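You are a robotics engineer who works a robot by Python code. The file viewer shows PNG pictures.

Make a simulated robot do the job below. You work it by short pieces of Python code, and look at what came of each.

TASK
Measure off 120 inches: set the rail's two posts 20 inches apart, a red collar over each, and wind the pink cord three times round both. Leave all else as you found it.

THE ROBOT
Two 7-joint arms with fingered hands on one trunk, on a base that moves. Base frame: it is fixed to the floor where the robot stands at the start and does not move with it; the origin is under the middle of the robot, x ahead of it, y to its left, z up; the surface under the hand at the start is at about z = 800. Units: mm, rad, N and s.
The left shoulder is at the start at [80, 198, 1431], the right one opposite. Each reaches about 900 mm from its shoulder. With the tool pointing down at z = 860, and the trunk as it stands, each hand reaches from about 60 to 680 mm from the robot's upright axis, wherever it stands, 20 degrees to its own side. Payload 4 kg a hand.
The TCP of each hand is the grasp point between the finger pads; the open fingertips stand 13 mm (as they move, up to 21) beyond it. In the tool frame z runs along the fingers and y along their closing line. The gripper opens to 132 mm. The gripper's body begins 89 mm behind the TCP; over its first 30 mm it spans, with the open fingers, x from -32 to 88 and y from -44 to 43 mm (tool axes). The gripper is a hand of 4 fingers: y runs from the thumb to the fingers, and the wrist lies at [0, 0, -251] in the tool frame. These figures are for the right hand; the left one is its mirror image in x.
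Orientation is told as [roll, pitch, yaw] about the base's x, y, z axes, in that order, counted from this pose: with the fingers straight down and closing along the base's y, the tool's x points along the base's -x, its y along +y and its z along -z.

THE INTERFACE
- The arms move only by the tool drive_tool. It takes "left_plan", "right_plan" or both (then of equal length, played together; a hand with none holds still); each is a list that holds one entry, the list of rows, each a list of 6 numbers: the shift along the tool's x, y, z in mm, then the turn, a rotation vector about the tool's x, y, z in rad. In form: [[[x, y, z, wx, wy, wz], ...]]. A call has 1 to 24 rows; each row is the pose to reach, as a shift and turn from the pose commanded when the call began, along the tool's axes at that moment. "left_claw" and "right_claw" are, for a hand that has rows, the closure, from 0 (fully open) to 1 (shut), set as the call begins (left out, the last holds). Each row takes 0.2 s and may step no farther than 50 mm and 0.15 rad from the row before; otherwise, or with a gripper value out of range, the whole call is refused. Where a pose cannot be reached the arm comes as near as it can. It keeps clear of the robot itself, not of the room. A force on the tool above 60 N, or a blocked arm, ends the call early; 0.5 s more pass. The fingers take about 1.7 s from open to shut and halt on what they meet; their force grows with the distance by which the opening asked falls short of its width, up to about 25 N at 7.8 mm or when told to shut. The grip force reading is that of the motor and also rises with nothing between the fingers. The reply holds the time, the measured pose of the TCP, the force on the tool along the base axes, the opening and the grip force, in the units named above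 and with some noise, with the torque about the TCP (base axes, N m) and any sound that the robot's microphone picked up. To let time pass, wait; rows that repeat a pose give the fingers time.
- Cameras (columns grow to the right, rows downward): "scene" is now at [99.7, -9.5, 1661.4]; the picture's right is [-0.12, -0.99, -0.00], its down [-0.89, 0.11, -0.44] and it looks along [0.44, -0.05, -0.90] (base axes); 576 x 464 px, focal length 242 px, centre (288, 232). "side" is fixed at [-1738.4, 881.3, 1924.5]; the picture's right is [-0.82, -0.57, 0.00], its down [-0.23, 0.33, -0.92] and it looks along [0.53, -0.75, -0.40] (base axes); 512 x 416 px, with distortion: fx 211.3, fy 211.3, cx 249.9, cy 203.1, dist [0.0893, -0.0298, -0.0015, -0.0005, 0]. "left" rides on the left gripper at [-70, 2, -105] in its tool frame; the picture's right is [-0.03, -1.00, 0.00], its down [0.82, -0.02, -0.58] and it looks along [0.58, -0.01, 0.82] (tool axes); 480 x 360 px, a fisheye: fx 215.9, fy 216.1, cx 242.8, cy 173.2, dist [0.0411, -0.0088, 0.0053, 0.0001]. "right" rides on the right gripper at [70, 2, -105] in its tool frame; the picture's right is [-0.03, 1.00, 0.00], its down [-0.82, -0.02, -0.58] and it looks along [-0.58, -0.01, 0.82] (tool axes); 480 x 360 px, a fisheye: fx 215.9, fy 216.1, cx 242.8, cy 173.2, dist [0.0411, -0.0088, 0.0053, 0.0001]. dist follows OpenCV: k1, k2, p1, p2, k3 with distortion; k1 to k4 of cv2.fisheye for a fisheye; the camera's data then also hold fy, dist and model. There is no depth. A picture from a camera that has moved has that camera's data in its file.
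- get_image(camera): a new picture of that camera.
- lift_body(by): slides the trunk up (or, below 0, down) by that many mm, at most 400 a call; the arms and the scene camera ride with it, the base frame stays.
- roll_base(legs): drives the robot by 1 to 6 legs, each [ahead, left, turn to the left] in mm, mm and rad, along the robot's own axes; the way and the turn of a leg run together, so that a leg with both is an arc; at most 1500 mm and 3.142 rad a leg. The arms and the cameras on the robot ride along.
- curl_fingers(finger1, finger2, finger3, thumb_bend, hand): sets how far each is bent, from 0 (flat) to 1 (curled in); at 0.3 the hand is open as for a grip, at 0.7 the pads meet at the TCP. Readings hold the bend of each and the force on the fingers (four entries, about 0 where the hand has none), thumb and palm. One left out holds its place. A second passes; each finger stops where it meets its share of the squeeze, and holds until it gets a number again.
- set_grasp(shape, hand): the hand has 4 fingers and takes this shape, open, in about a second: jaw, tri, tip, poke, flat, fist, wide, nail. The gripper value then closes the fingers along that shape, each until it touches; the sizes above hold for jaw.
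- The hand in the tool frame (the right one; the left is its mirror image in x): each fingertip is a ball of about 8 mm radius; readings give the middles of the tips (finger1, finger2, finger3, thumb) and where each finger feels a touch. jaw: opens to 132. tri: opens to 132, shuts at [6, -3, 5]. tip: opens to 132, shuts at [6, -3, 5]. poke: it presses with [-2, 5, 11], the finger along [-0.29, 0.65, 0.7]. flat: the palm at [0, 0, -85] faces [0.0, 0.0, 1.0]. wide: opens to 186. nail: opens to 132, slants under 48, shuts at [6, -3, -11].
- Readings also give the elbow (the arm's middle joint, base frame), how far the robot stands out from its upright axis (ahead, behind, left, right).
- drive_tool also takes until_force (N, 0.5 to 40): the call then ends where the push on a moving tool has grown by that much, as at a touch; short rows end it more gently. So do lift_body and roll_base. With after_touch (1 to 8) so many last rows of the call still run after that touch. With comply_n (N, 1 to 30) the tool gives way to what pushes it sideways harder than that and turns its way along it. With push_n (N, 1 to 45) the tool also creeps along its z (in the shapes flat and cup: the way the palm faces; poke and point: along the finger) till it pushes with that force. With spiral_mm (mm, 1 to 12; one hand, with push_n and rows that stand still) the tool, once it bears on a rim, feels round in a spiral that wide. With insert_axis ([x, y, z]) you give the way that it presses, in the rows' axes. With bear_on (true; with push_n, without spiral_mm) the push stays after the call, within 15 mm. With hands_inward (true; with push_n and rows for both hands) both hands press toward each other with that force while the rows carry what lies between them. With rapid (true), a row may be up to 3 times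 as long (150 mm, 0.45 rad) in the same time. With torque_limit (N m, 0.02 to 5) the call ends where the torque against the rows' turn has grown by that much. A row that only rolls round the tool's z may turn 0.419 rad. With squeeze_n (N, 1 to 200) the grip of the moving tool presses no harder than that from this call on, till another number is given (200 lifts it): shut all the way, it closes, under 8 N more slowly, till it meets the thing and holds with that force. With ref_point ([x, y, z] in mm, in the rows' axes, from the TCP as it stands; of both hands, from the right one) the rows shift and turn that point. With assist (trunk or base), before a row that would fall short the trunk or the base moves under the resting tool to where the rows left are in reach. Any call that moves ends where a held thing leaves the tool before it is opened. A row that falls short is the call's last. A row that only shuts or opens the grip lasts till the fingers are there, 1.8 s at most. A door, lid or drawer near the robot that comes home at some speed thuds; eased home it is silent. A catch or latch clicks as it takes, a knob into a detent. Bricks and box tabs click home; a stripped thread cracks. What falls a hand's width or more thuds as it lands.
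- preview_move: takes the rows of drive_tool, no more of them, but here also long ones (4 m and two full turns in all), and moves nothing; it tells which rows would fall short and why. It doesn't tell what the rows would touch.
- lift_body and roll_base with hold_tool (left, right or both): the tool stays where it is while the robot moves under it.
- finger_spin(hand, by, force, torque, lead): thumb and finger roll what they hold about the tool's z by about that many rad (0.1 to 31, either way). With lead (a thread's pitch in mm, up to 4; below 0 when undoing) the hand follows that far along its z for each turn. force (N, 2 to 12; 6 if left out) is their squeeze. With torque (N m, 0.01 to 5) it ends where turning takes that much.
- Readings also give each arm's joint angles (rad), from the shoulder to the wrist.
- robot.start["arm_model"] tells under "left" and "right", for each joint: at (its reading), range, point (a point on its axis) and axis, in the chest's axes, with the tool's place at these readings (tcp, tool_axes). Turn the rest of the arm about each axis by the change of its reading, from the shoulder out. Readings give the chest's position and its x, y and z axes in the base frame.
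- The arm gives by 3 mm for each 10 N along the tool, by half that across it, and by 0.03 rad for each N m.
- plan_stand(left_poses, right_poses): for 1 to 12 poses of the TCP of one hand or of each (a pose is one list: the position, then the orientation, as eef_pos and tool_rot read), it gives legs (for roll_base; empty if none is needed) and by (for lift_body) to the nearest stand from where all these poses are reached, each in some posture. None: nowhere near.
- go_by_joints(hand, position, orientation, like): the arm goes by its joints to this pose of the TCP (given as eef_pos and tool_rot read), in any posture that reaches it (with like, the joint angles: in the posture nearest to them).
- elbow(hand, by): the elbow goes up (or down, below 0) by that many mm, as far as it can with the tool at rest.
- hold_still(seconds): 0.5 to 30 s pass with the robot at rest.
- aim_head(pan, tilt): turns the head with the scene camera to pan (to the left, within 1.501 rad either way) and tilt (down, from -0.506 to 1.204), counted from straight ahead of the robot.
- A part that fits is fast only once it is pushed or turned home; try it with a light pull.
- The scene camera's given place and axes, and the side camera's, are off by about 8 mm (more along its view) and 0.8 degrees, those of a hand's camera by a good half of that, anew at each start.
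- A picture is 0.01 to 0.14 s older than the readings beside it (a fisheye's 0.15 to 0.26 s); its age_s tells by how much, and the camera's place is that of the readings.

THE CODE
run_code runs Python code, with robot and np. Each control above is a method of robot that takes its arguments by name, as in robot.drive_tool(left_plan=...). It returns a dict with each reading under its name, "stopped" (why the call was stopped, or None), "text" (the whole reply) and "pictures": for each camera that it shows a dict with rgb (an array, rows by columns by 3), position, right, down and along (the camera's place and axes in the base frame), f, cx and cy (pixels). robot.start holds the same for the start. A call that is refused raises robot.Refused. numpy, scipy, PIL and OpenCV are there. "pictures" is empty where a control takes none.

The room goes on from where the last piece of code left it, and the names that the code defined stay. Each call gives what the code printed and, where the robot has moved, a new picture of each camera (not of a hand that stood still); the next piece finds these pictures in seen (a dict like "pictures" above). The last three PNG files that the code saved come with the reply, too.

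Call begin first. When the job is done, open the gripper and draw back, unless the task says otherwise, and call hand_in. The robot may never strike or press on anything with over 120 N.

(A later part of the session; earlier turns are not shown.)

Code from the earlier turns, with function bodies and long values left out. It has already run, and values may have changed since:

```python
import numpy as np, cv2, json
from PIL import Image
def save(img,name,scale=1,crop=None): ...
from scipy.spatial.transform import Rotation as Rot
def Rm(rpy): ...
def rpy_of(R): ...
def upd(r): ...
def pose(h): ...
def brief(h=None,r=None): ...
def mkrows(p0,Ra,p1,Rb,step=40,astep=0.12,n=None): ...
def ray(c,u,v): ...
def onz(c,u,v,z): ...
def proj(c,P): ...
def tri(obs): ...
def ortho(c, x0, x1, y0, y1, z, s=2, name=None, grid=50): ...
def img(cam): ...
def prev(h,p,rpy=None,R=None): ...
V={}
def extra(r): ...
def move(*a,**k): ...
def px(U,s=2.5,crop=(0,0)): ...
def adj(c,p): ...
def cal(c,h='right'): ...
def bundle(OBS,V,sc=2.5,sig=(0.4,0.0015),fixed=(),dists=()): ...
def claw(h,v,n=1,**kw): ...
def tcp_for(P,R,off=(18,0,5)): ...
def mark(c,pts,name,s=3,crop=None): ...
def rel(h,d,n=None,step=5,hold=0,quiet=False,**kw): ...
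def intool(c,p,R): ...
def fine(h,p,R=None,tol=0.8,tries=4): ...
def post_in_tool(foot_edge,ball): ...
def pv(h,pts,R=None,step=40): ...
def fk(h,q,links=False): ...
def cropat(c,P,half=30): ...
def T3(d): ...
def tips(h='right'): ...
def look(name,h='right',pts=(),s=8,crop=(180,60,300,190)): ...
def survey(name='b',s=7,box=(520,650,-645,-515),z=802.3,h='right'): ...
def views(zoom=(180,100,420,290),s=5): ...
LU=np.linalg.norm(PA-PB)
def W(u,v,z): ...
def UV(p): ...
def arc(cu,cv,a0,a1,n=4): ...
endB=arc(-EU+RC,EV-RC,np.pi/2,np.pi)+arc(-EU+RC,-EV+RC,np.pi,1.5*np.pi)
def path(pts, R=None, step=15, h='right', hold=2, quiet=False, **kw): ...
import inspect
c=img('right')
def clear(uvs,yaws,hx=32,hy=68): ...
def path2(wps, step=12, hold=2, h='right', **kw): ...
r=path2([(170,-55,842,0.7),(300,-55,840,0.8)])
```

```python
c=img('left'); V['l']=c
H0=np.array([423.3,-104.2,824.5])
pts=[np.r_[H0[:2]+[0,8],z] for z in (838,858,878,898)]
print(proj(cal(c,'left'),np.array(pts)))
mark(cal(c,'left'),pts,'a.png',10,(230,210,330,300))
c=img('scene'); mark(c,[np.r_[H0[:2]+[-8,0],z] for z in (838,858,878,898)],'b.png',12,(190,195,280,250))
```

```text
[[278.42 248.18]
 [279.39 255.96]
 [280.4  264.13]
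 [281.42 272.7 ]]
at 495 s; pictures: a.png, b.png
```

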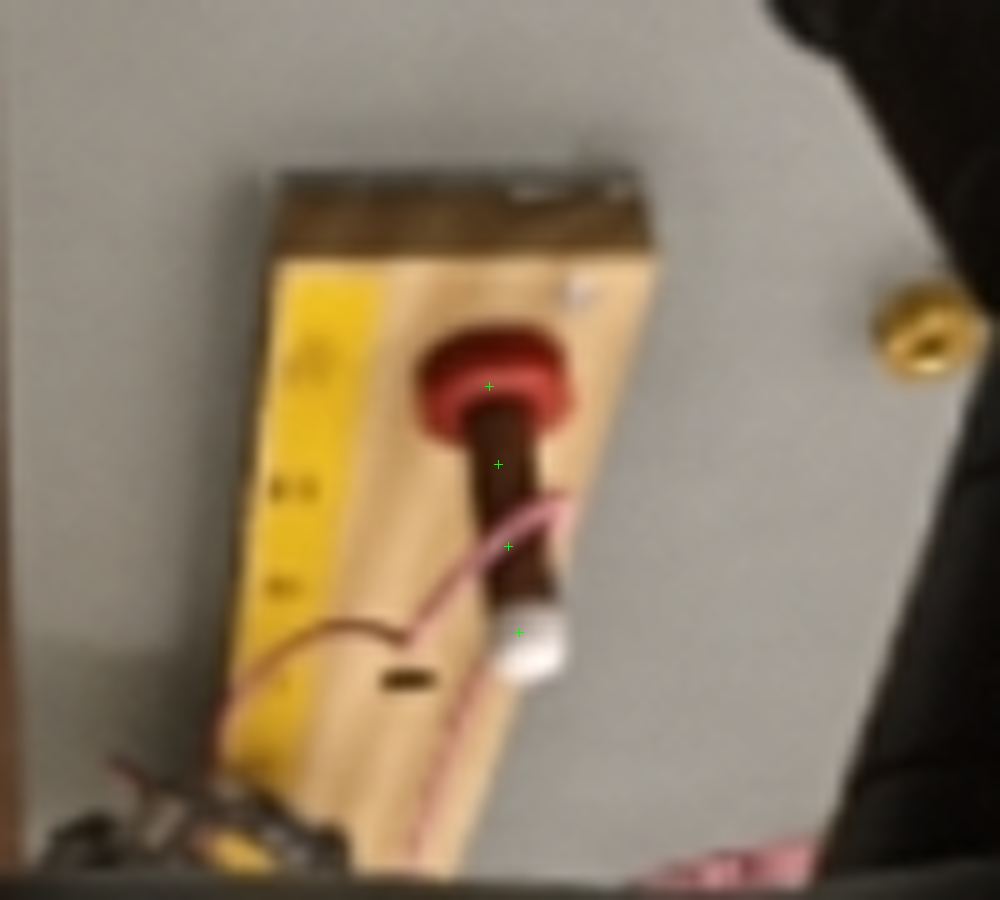

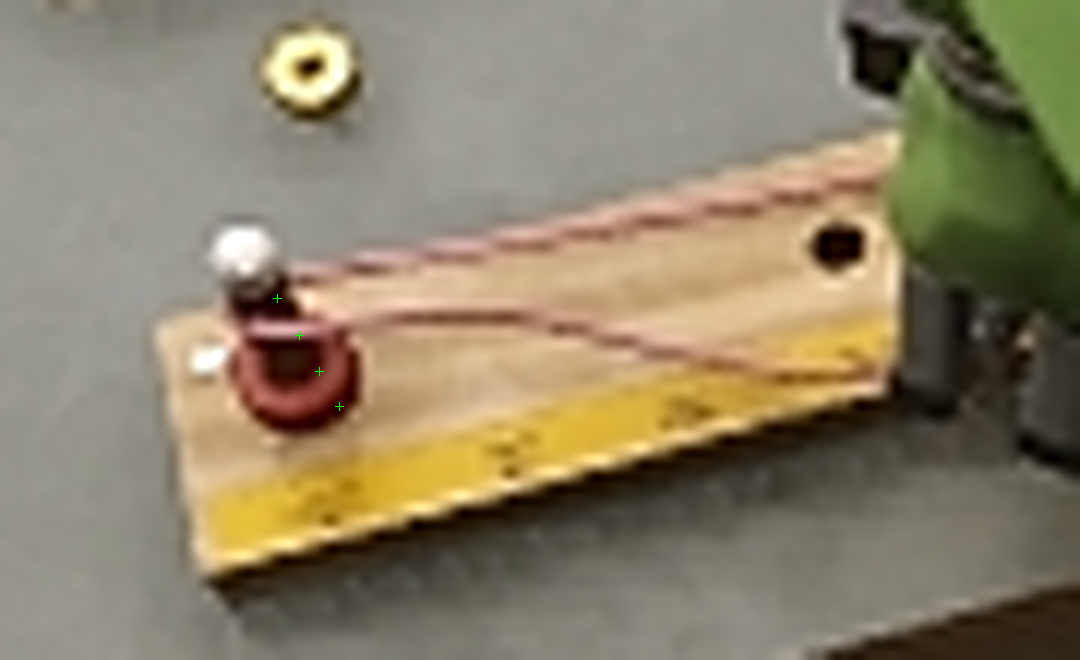

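```python
cl_=cal(V['l'],'left'); cs=img('scene')
Lc=np.array([(570,495),(510,545),(460,585),(410,640),(380,630),(340,625),(290,642),(250,680),(225,725),(218,770)])/10+[230,210]
Sc=np.array([(250,328),(330,325),(400,319),(480,315),(560,324),(640,345),(720,365),(800,378),(880,372)])/12+[190,195]
off=np.array([243,250])/12+[190,195]-proj(cs,np.array([[423.3,-104.2,896]]))[0]; print('off',off)
Ld=np.vstack([np.linspace(Lc[i],Lc[i+1],20) for i in range(len(Lc)-1)])
for s_ in Sc-off:
    zs=np.arange(805,930,1.0); P=np.array([onz(cs,s_[0],s_[1],z) if True else 0 for z in zs]) if len(inspect.signature(onz).parameters)==4 else np.array([onz(cs,s_,z) for z in zs])
    uv=proj(cl_,P); d=np.linalg.norm(uv[:,None]-Ld[None],axis=2).min(1)
    idx=[i for i in range(1,len(d)-1) if d[i]<d[i-1] and d[i]<=d[i+1] and d[i]<1.5]
    print([(UV(P[i]).round().tolist(),zs[i],round(d[i],1)) for i in idx])
```

```text
off [-2.04 -1.69]
[([508.0, -23.0], np.float64(896.0), np.float64(0.1))]
[([491.0, -22.0], np.float64(886.0), np.float64(0.1))]
[([474.0, -20.0], np.float64(877.0), np.float64(0.1))]
[([455.0, -18.0], np.float64(866.0), np.float64(0.1))]
[([436.0, -20.0], np.float64(855.0), np.float64(0.0))]
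[([417.0, -27.0], np.float64(846.0), np.float64(0.1))]
[([398.0, -38.0], np.float64(843.0), np.float64(0.1)), ([398.0, -51.0], np.float64(867.0), np.float64(0.0))]
[([378.0, -45.0], np.float64(837.0), np.float64(1.2))]
[([356.0, -43.0], np.float64(826.0), np.float64(1.2))]
at 495 s; pictures: none, as the robot has not moved
```

```python
upd(robot.set_grasp(shape='nail',hand='left')); claw('left',1.0,8,squeeze_n=5)
RL=Rm([0,0,1.51])
print(pv('left',[W(461,-20,997),W(461,-20,940),W(461,-20,845)],RL))
r=path([W(600,-20,997),W(461,-20,965)],RL,step=25,h='left')
print(r['stopped'],r['left_joint angles'])
c=img('left'); V['l']=c; mark(cal(c,'left'),[W(LU,0,898),W(479,-20,880),W(443,-20,860)],'a.png',3,(80,0,400,300))
c=img('scene'); save(c,'b.png',5,(120,100,360,280))
```

```text
every row is in reach
True
uv [460. -18.] z 964.9 F [-0.6, 0.0, -0.9] meanF [0.3, -0.24, 0.19] gf 5.0 t 507.4
None [-0.4, -0.077, 1.337, 0.73, 2.049, 2.628, -0.752]
at 507 s; pictures: scene, left, side, a.png, b.png
```

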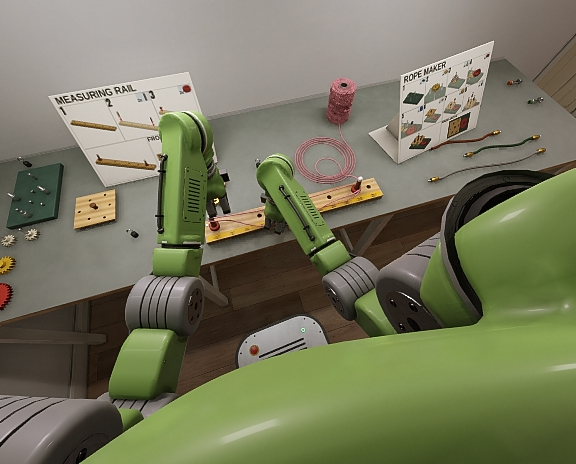

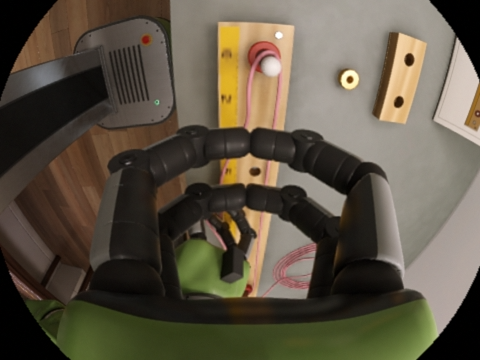

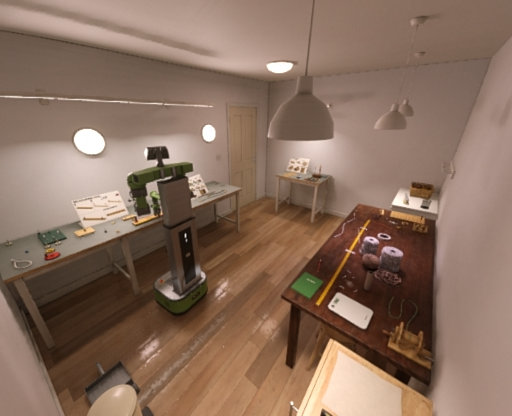

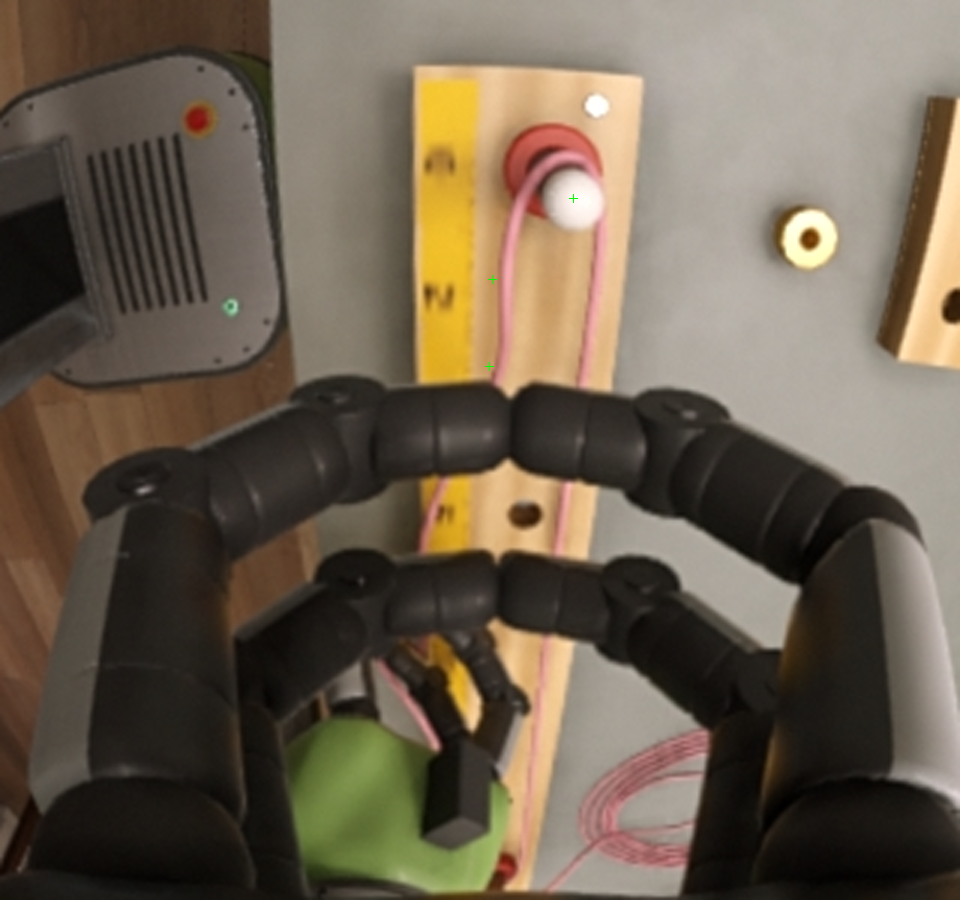

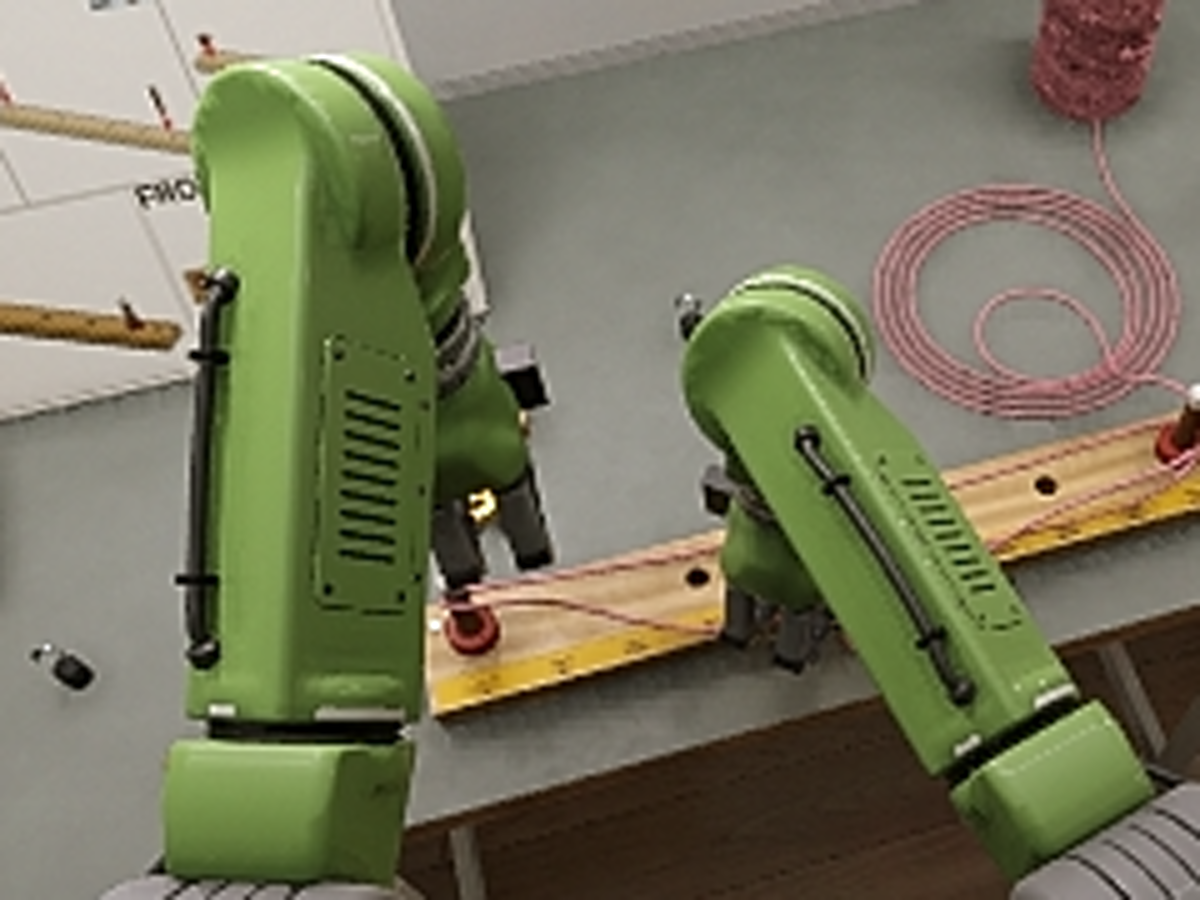

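```python
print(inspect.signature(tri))
cl_=cal(V['l'],'left'); cs=c
a=np.array([455,795])/3+[80,0]; b=np.array([715,490])/5+[120,100]-off
zs=np.arange(880,1100,1.0); P=np.array([onz(cs,b[0],b[1],z) if len(inspect.signature(onz).parameters)==4 else onz(cs,b,z) for z in zs])
d=np.linalg.norm(proj(cl_,P)-a,axis=1); i=d.argmin(); print(P[i],UV(P[i]),d[i])
p,R=pose('right'); print('tool',R.T@(P[i]-p))
```

```text
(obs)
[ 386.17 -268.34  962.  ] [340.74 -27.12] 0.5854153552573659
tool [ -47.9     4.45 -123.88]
at 507 s; pictures: none, as the robot has not moved
```

```python
r=move('left',W(461,-19,905),R=RL,step=15,hold=1)
r=move('left',W(461,-19,870),R=RL,step=5,hold=1,until_force=4)
c=img('left'); save(c,'c.png',3,(80,0,400,300))
if not r['stopped']:
    r=move('left',W(461,-19,840),R=RL,step=5,hold=2,until_force=4)
c=img('left'); save(c,'a.png',3,(80,0,400,300))
c=img('right'); save(c,'b.png',2.5)
```

```text
left pos [399.4, -149.0, 903.8] rot [0.003, 0.0, 1.509] F [0.1, -0.3, -0.3] T [-0.01, 0.01, 0.0] w 0.0 gf 5.1 stop None t 508.6
left pos [401.9, -148.1, 869.2] rot [0.001, 0.0, 1.509] F [0.1, -0.1, -0.1] T [0.03, 0.03, 0.01] w 0.0 gf 5.2 stop None t 510.5
left pos [401.5, -147.8, 842.4] rot [0.001, 0.0, 1.509] F [-0.1, 0.1, -0.7] T [0.0, -0.02, 0.05] w 0.0 gf 4.3 stop None t 512.3
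at 512 s; pictures: scene, left, side, c.png, a.png, b.png
```

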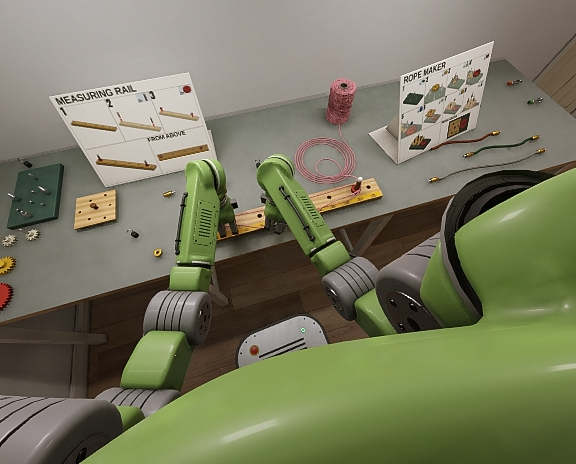

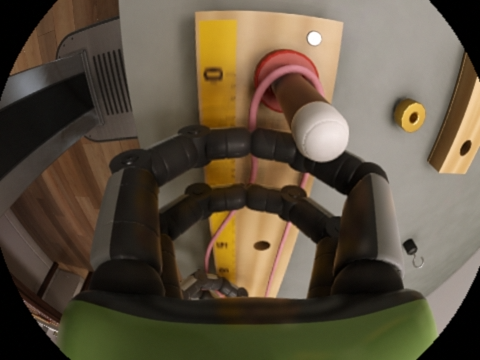

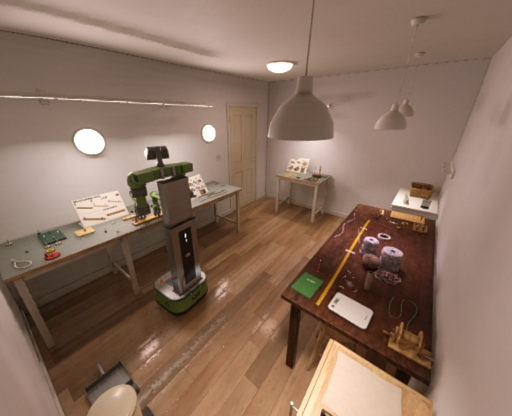

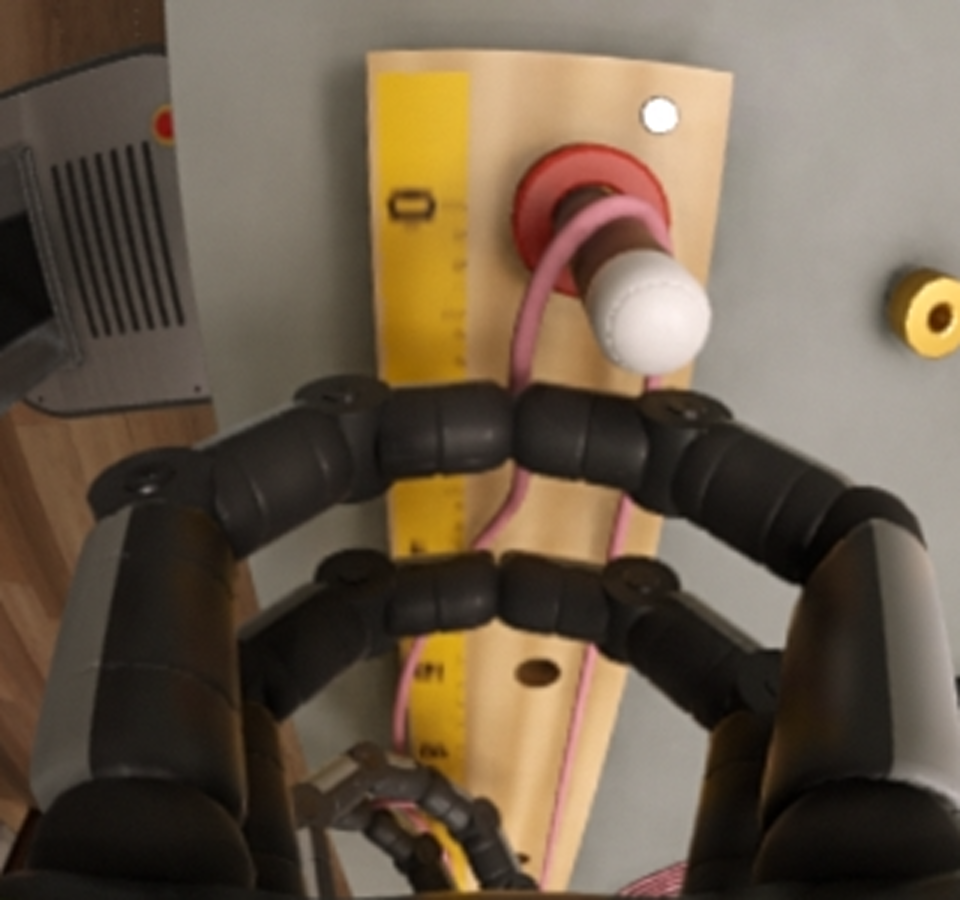

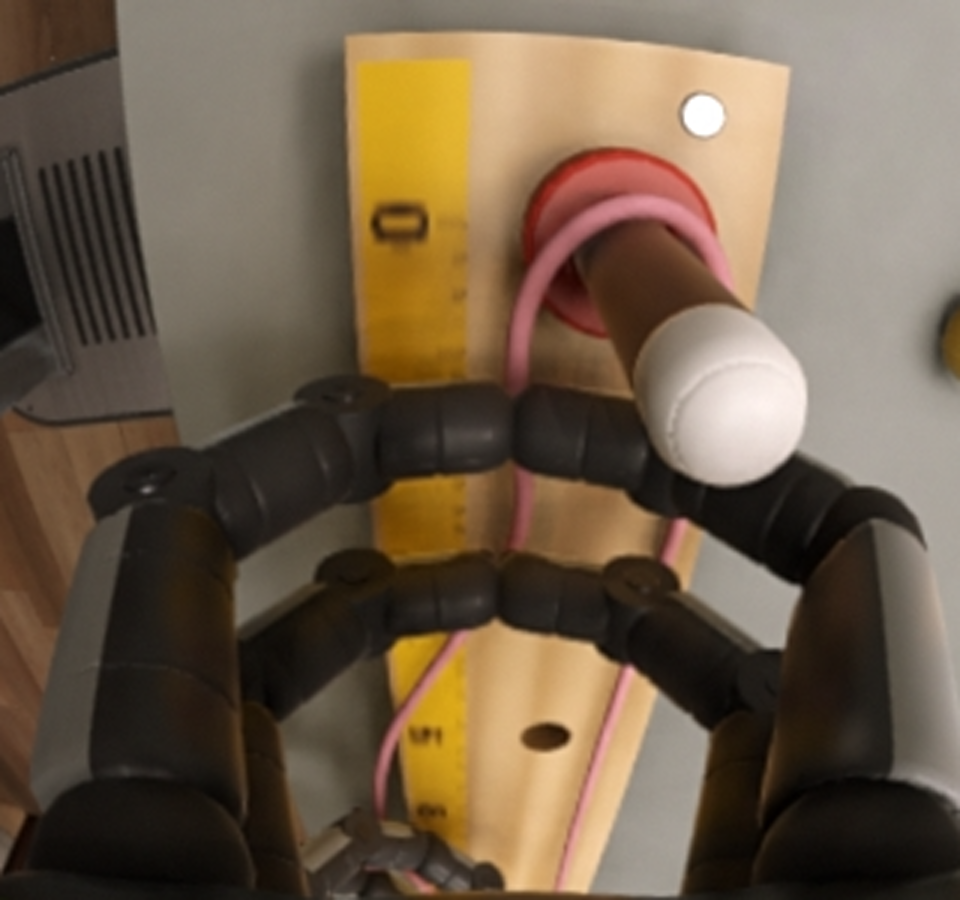

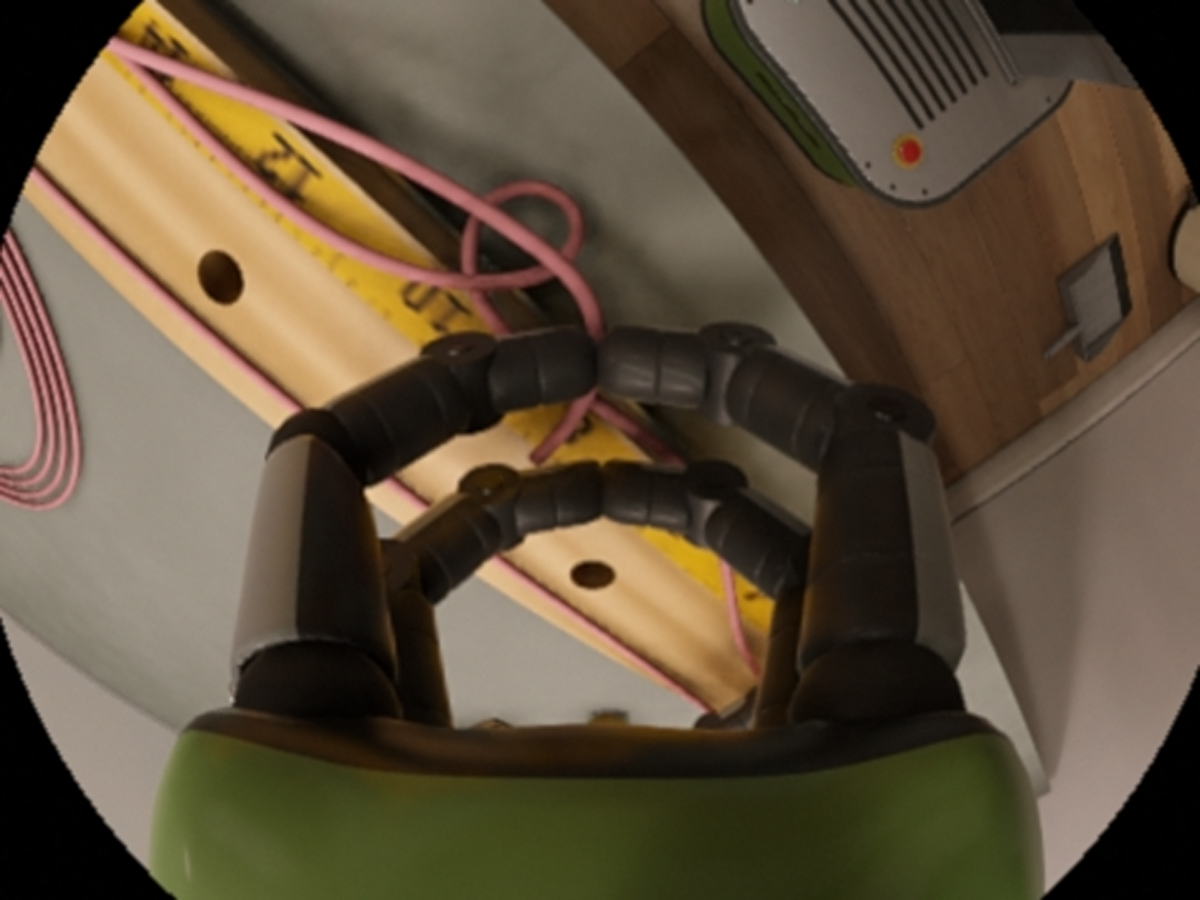

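```python
r=move('left',W(458,-19,960),R=RL,step=12,hold=1)
r=path([W(600,-20,975),np.array([415,200,940])],RL,step=25,h='left')
claw('left',0.45,5)
def postA(name='a.png'):
    c=img('left'); V['l']=c; cc=cal(c,'left')
    pts=[W(LU+8,0,z) for z in (838,858,878,898)]
    q=proj(cc,np.array(pts)); m=q.mean(0).round().astype(int)
    mark(cc,pts,name,8,(m[0]-60,m[1]-50,m[0]+60,m[1]+50))
postA()
c=img('scene'); save(c,'b.png',5,(170,100,410,280))
```

```text
left pos [400.8, -152.6, 958.0] rot [0.001, 0.0, 1.509] F [0.2, -0.3, 0.5] T [-0.02, 0.0, -0.02] w 0.0 gf 4.7 stop None t 514.7
uv [810. -28.] z 941.7 F [0.1, -0.3, 0.0] meanF [-0.08, 0.23, -0.11] gf 4.8 t 519.1
at 521 s; pictures: scene, left, side, a.png, b.png
```

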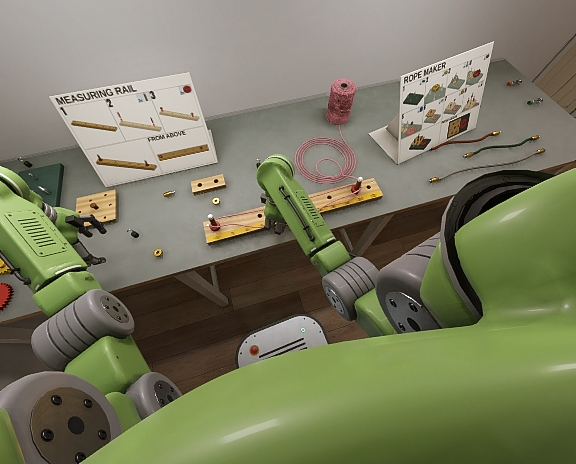

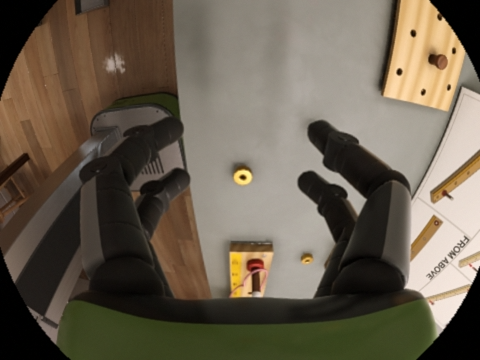

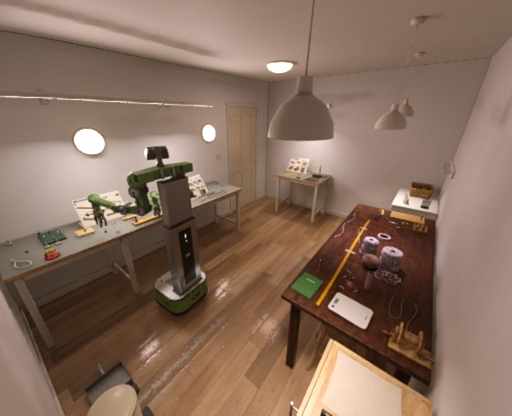

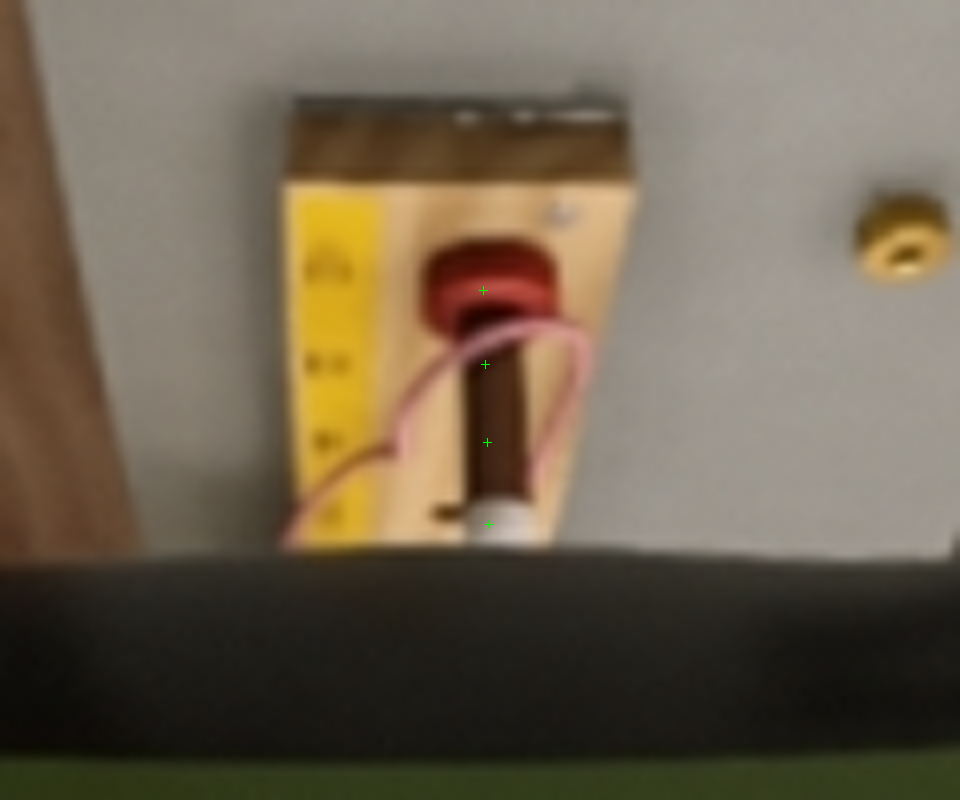

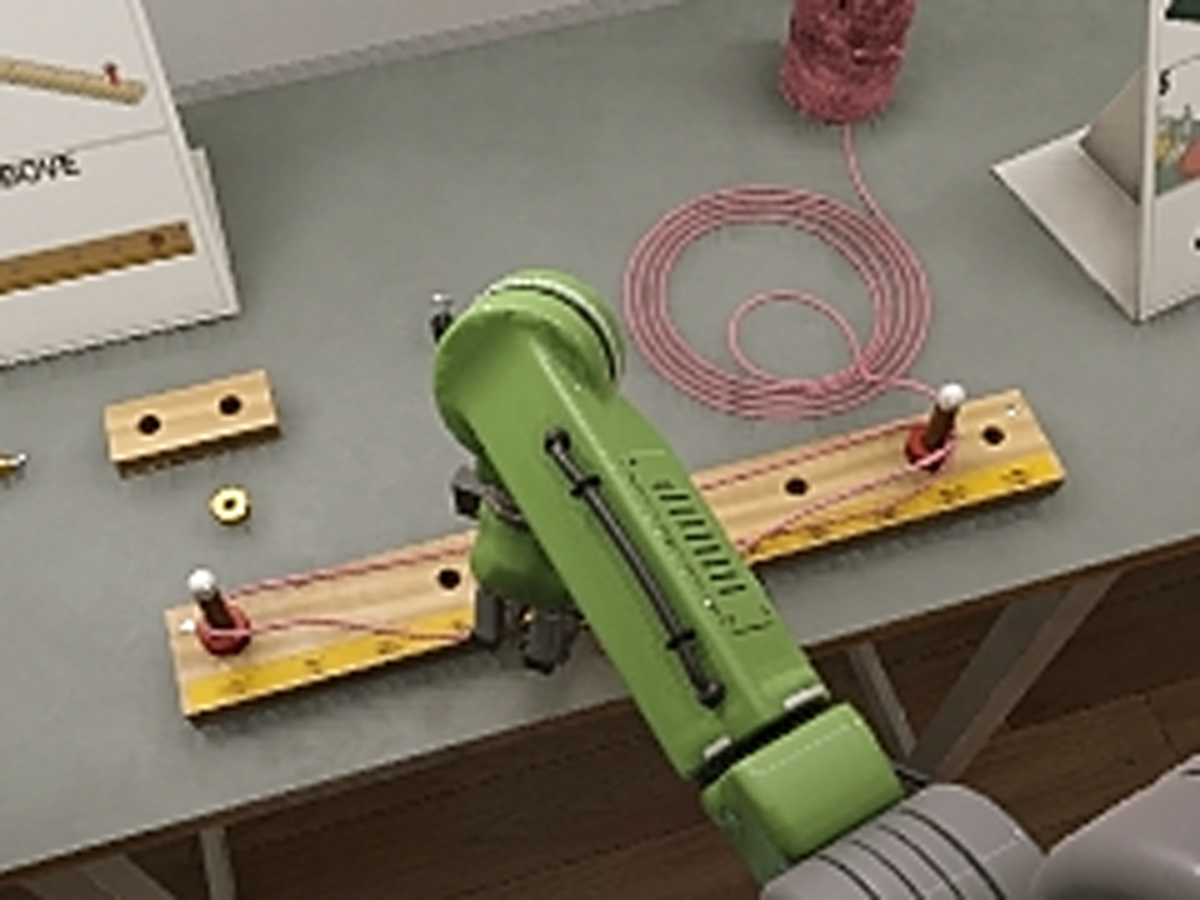

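```python
move('left',[415,200,975],R=RL,step=15,hold=1)
def hA():
    c=img('left'); cc=cal(c,'left'); zs=np.arange(840,893,1.0)
    q=proj(cc,np.array([W(LU+10,1,z) for z in zs])).astype(np.float32)
    im=np.asarray(c['rgb']).astype(np.float32)
    col=cv2.remap(im,q[None,:,0],q[None,:,1],cv2.INTER_LINEAR)[0]
    b=col[:,2]; pk=[int(zs[i]) for i in range(1,len(zs)-1) if b[i]>=b[i-1] and b[i]>b[i+1] and b[i]>65 and col[i,0]>col[i,1]*1.12]
    m=q.mean(0).round().astype(int)
    cr=cv2.resize(np.asarray(c['rgb']).astype(np.uint8)[m[1]-38:m[1]+32,m[0]-30:m[0]+30],None,fx=5,fy=5,interpolation=cv2.INTER_CUBIC)
    return pk,cr
def strip(ims,name):
    n=len(ims); k=min(n,4); rows=[]
    for i in range(0,n,k):
        r_=ims[i:i+k]; r_+= [np.zeros_like(ims[0])]*(k-len(r_)); rows.append(np.hstack(r_))
    Image.fromarray(np.vstack(rows)).save(name)
ims=[]; pk,cr=hA(); ims.append(cr); print(pk)
for w in [(335,-45,838,0.7),(370,-40,838,0.6),(400,-40,838,0.5)]:
    r=path2([w],step=10); pk,cr=hA(); ims.append(cr); print(pk)
    if r['stopped'] or (pk and max(pk)>872): break
strip(ims,'c.png'); views((170,100,410,280))
```

```text
left pos [415.7, 199.2, 975.0] rot [-0.007, 0.005, 1.519] F [-0.5, 0.0, -0.7] T [0.01, -0.04, 0.02] w 72.1 gf 0.1 stop None t 522.3
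[855]
min clearance 114
uv [337. -47.] z 836.1 meanF [0.33, 0.25, -0.14] gf 8.8 t 523.6
[861]
min clearance 77
uv [370. -39.] z 837.8 meanF [0.08, 0.13, -0.4] gf 8.7 t 525.3
[868]
min clearance 51
uv [398. -40.] z 839.5 meanF [0.13, -0.09, -0.12] gf 8.6 t 526.4
[872]
at 527 s; pictures: scene, right, left, side, c.png, a.png, b.png
```

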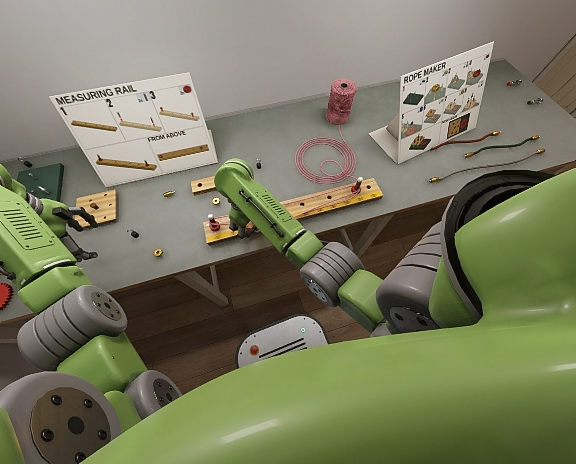

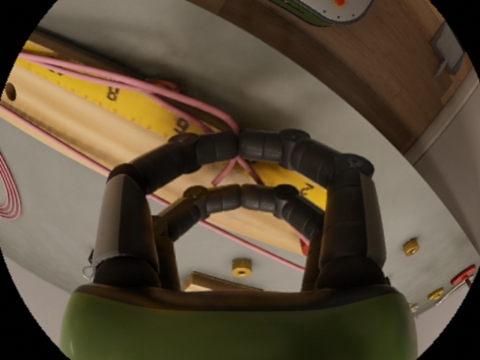

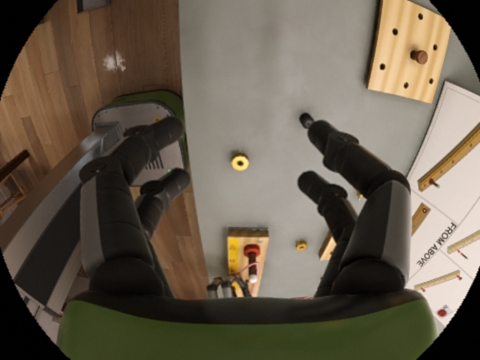

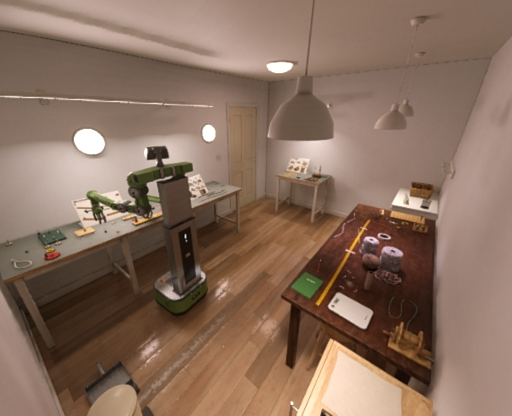

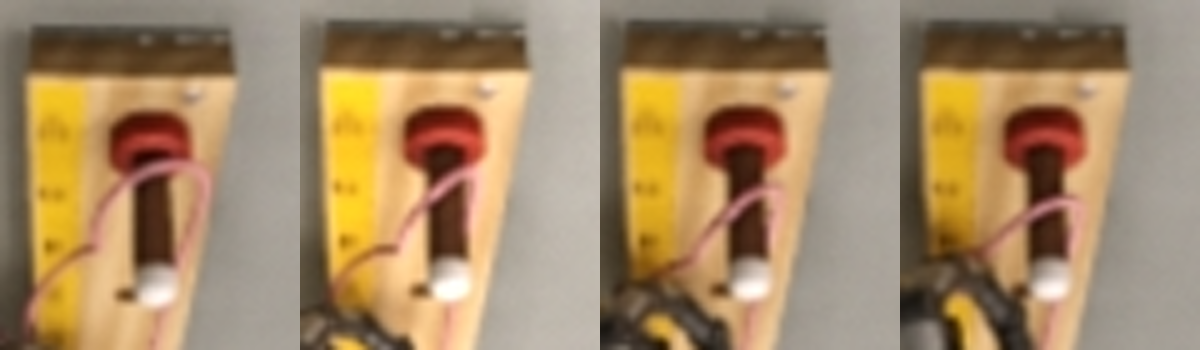

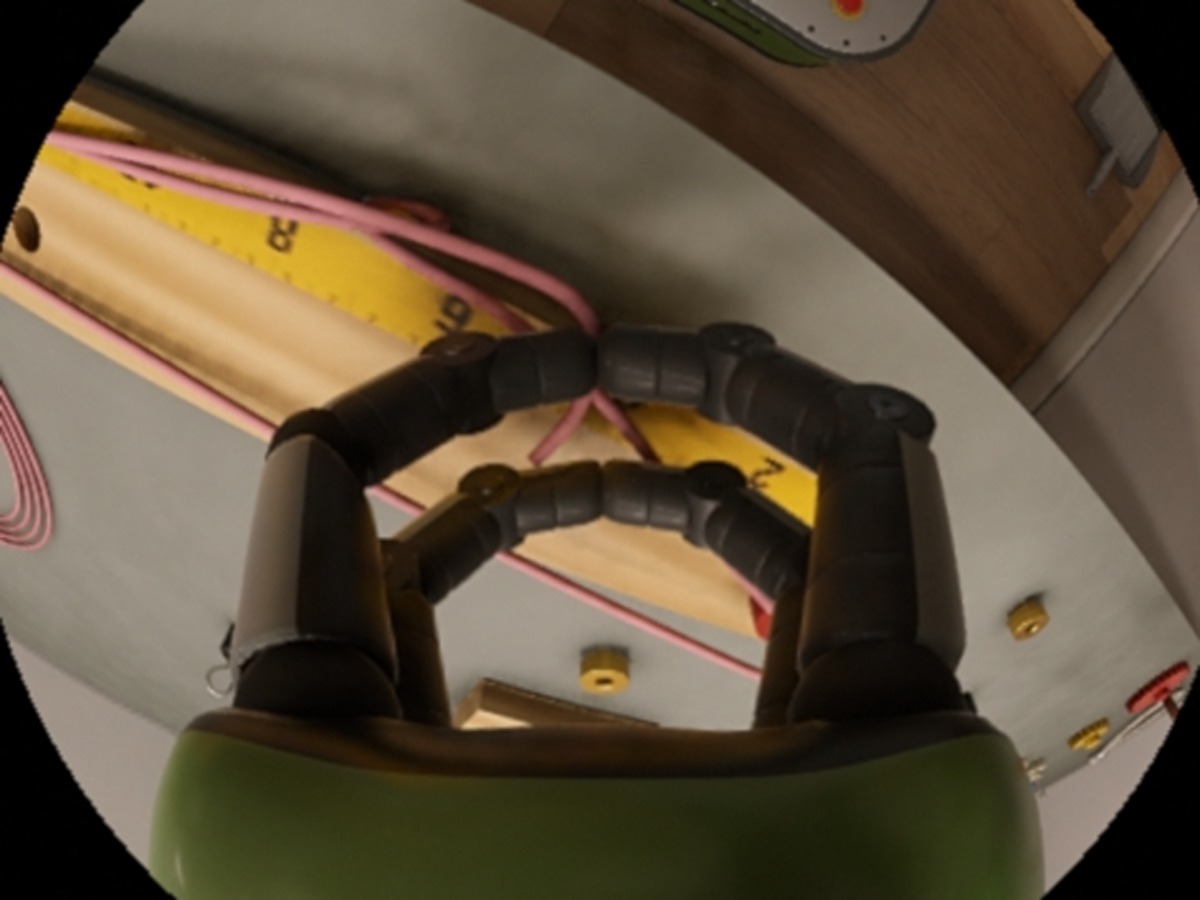

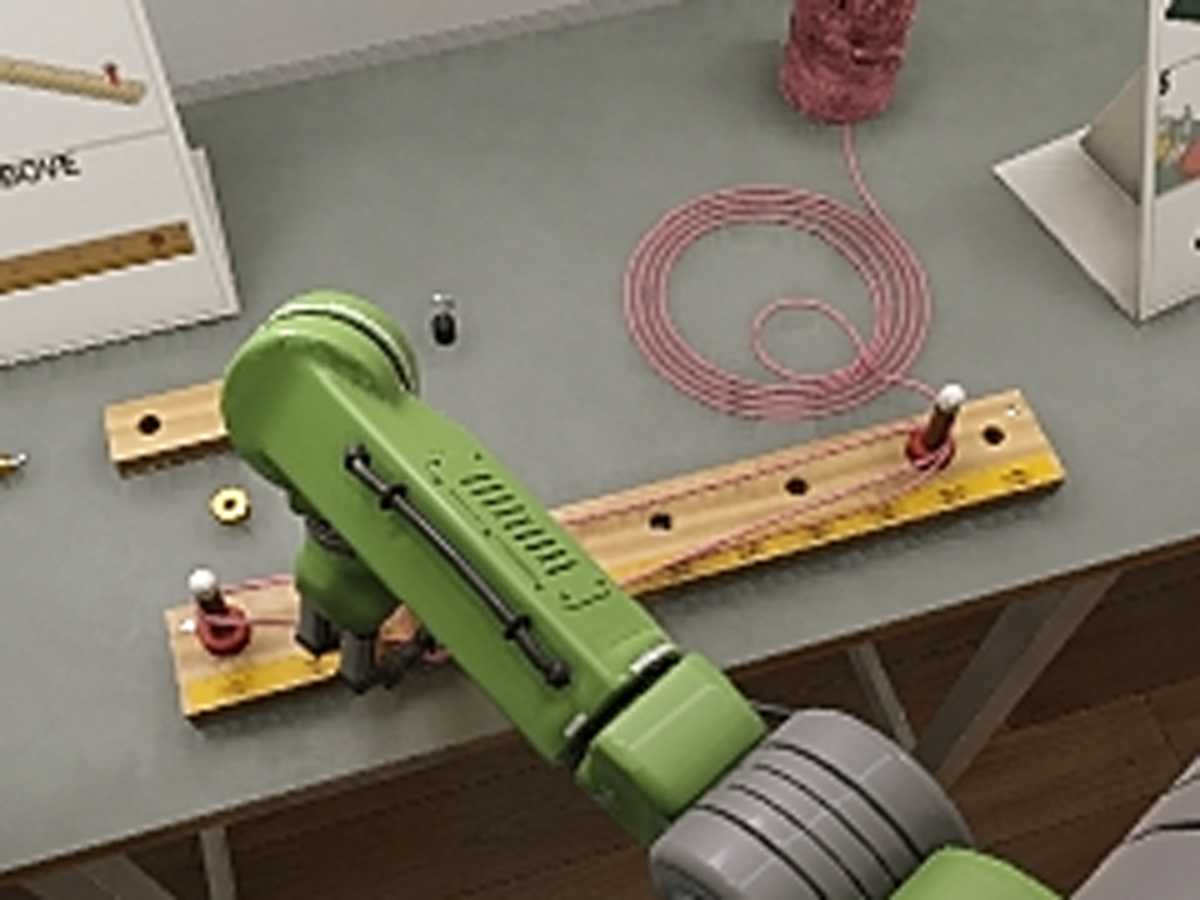

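```python
ims=[]
for w in [(422,-42,836,0.35),(445,-52,836,0.15),(468,-58,836,0.0),(492,-58,838,0.0)]:
    r=path2([w],step=8); pk,cr=hA(); ims.append(cr); print(pk)
    if r['stopped'] or (not pk) or max(pk)>878: break
strip(ims,'c.png'); views((170,100,410,280))
```

```text
min clearance 32
uv [424. -40.] z 836.7 meanF [0.28, -0.56, -0.26] gf 9.2 t 528.0
[870]
min clearance 24
uv [444. -54.] z 834.8 meanF [-0.17, -0.04, 0.36] gf 9.2 t 529.1
[863]
min clearance 20
uv [469. -57.] z 837.2 meanF [-0.04, -0.2, 0.26] gf 9.4 t 530.6
[856]
min clearance 19
uv [493. -57.] z 836.7 meanF [0.05, -0.43, 0.06] gf 8.7 t 532.1
[847]
at 533 s; pictures: scene, right, side, c.png, a.png, b.png
```

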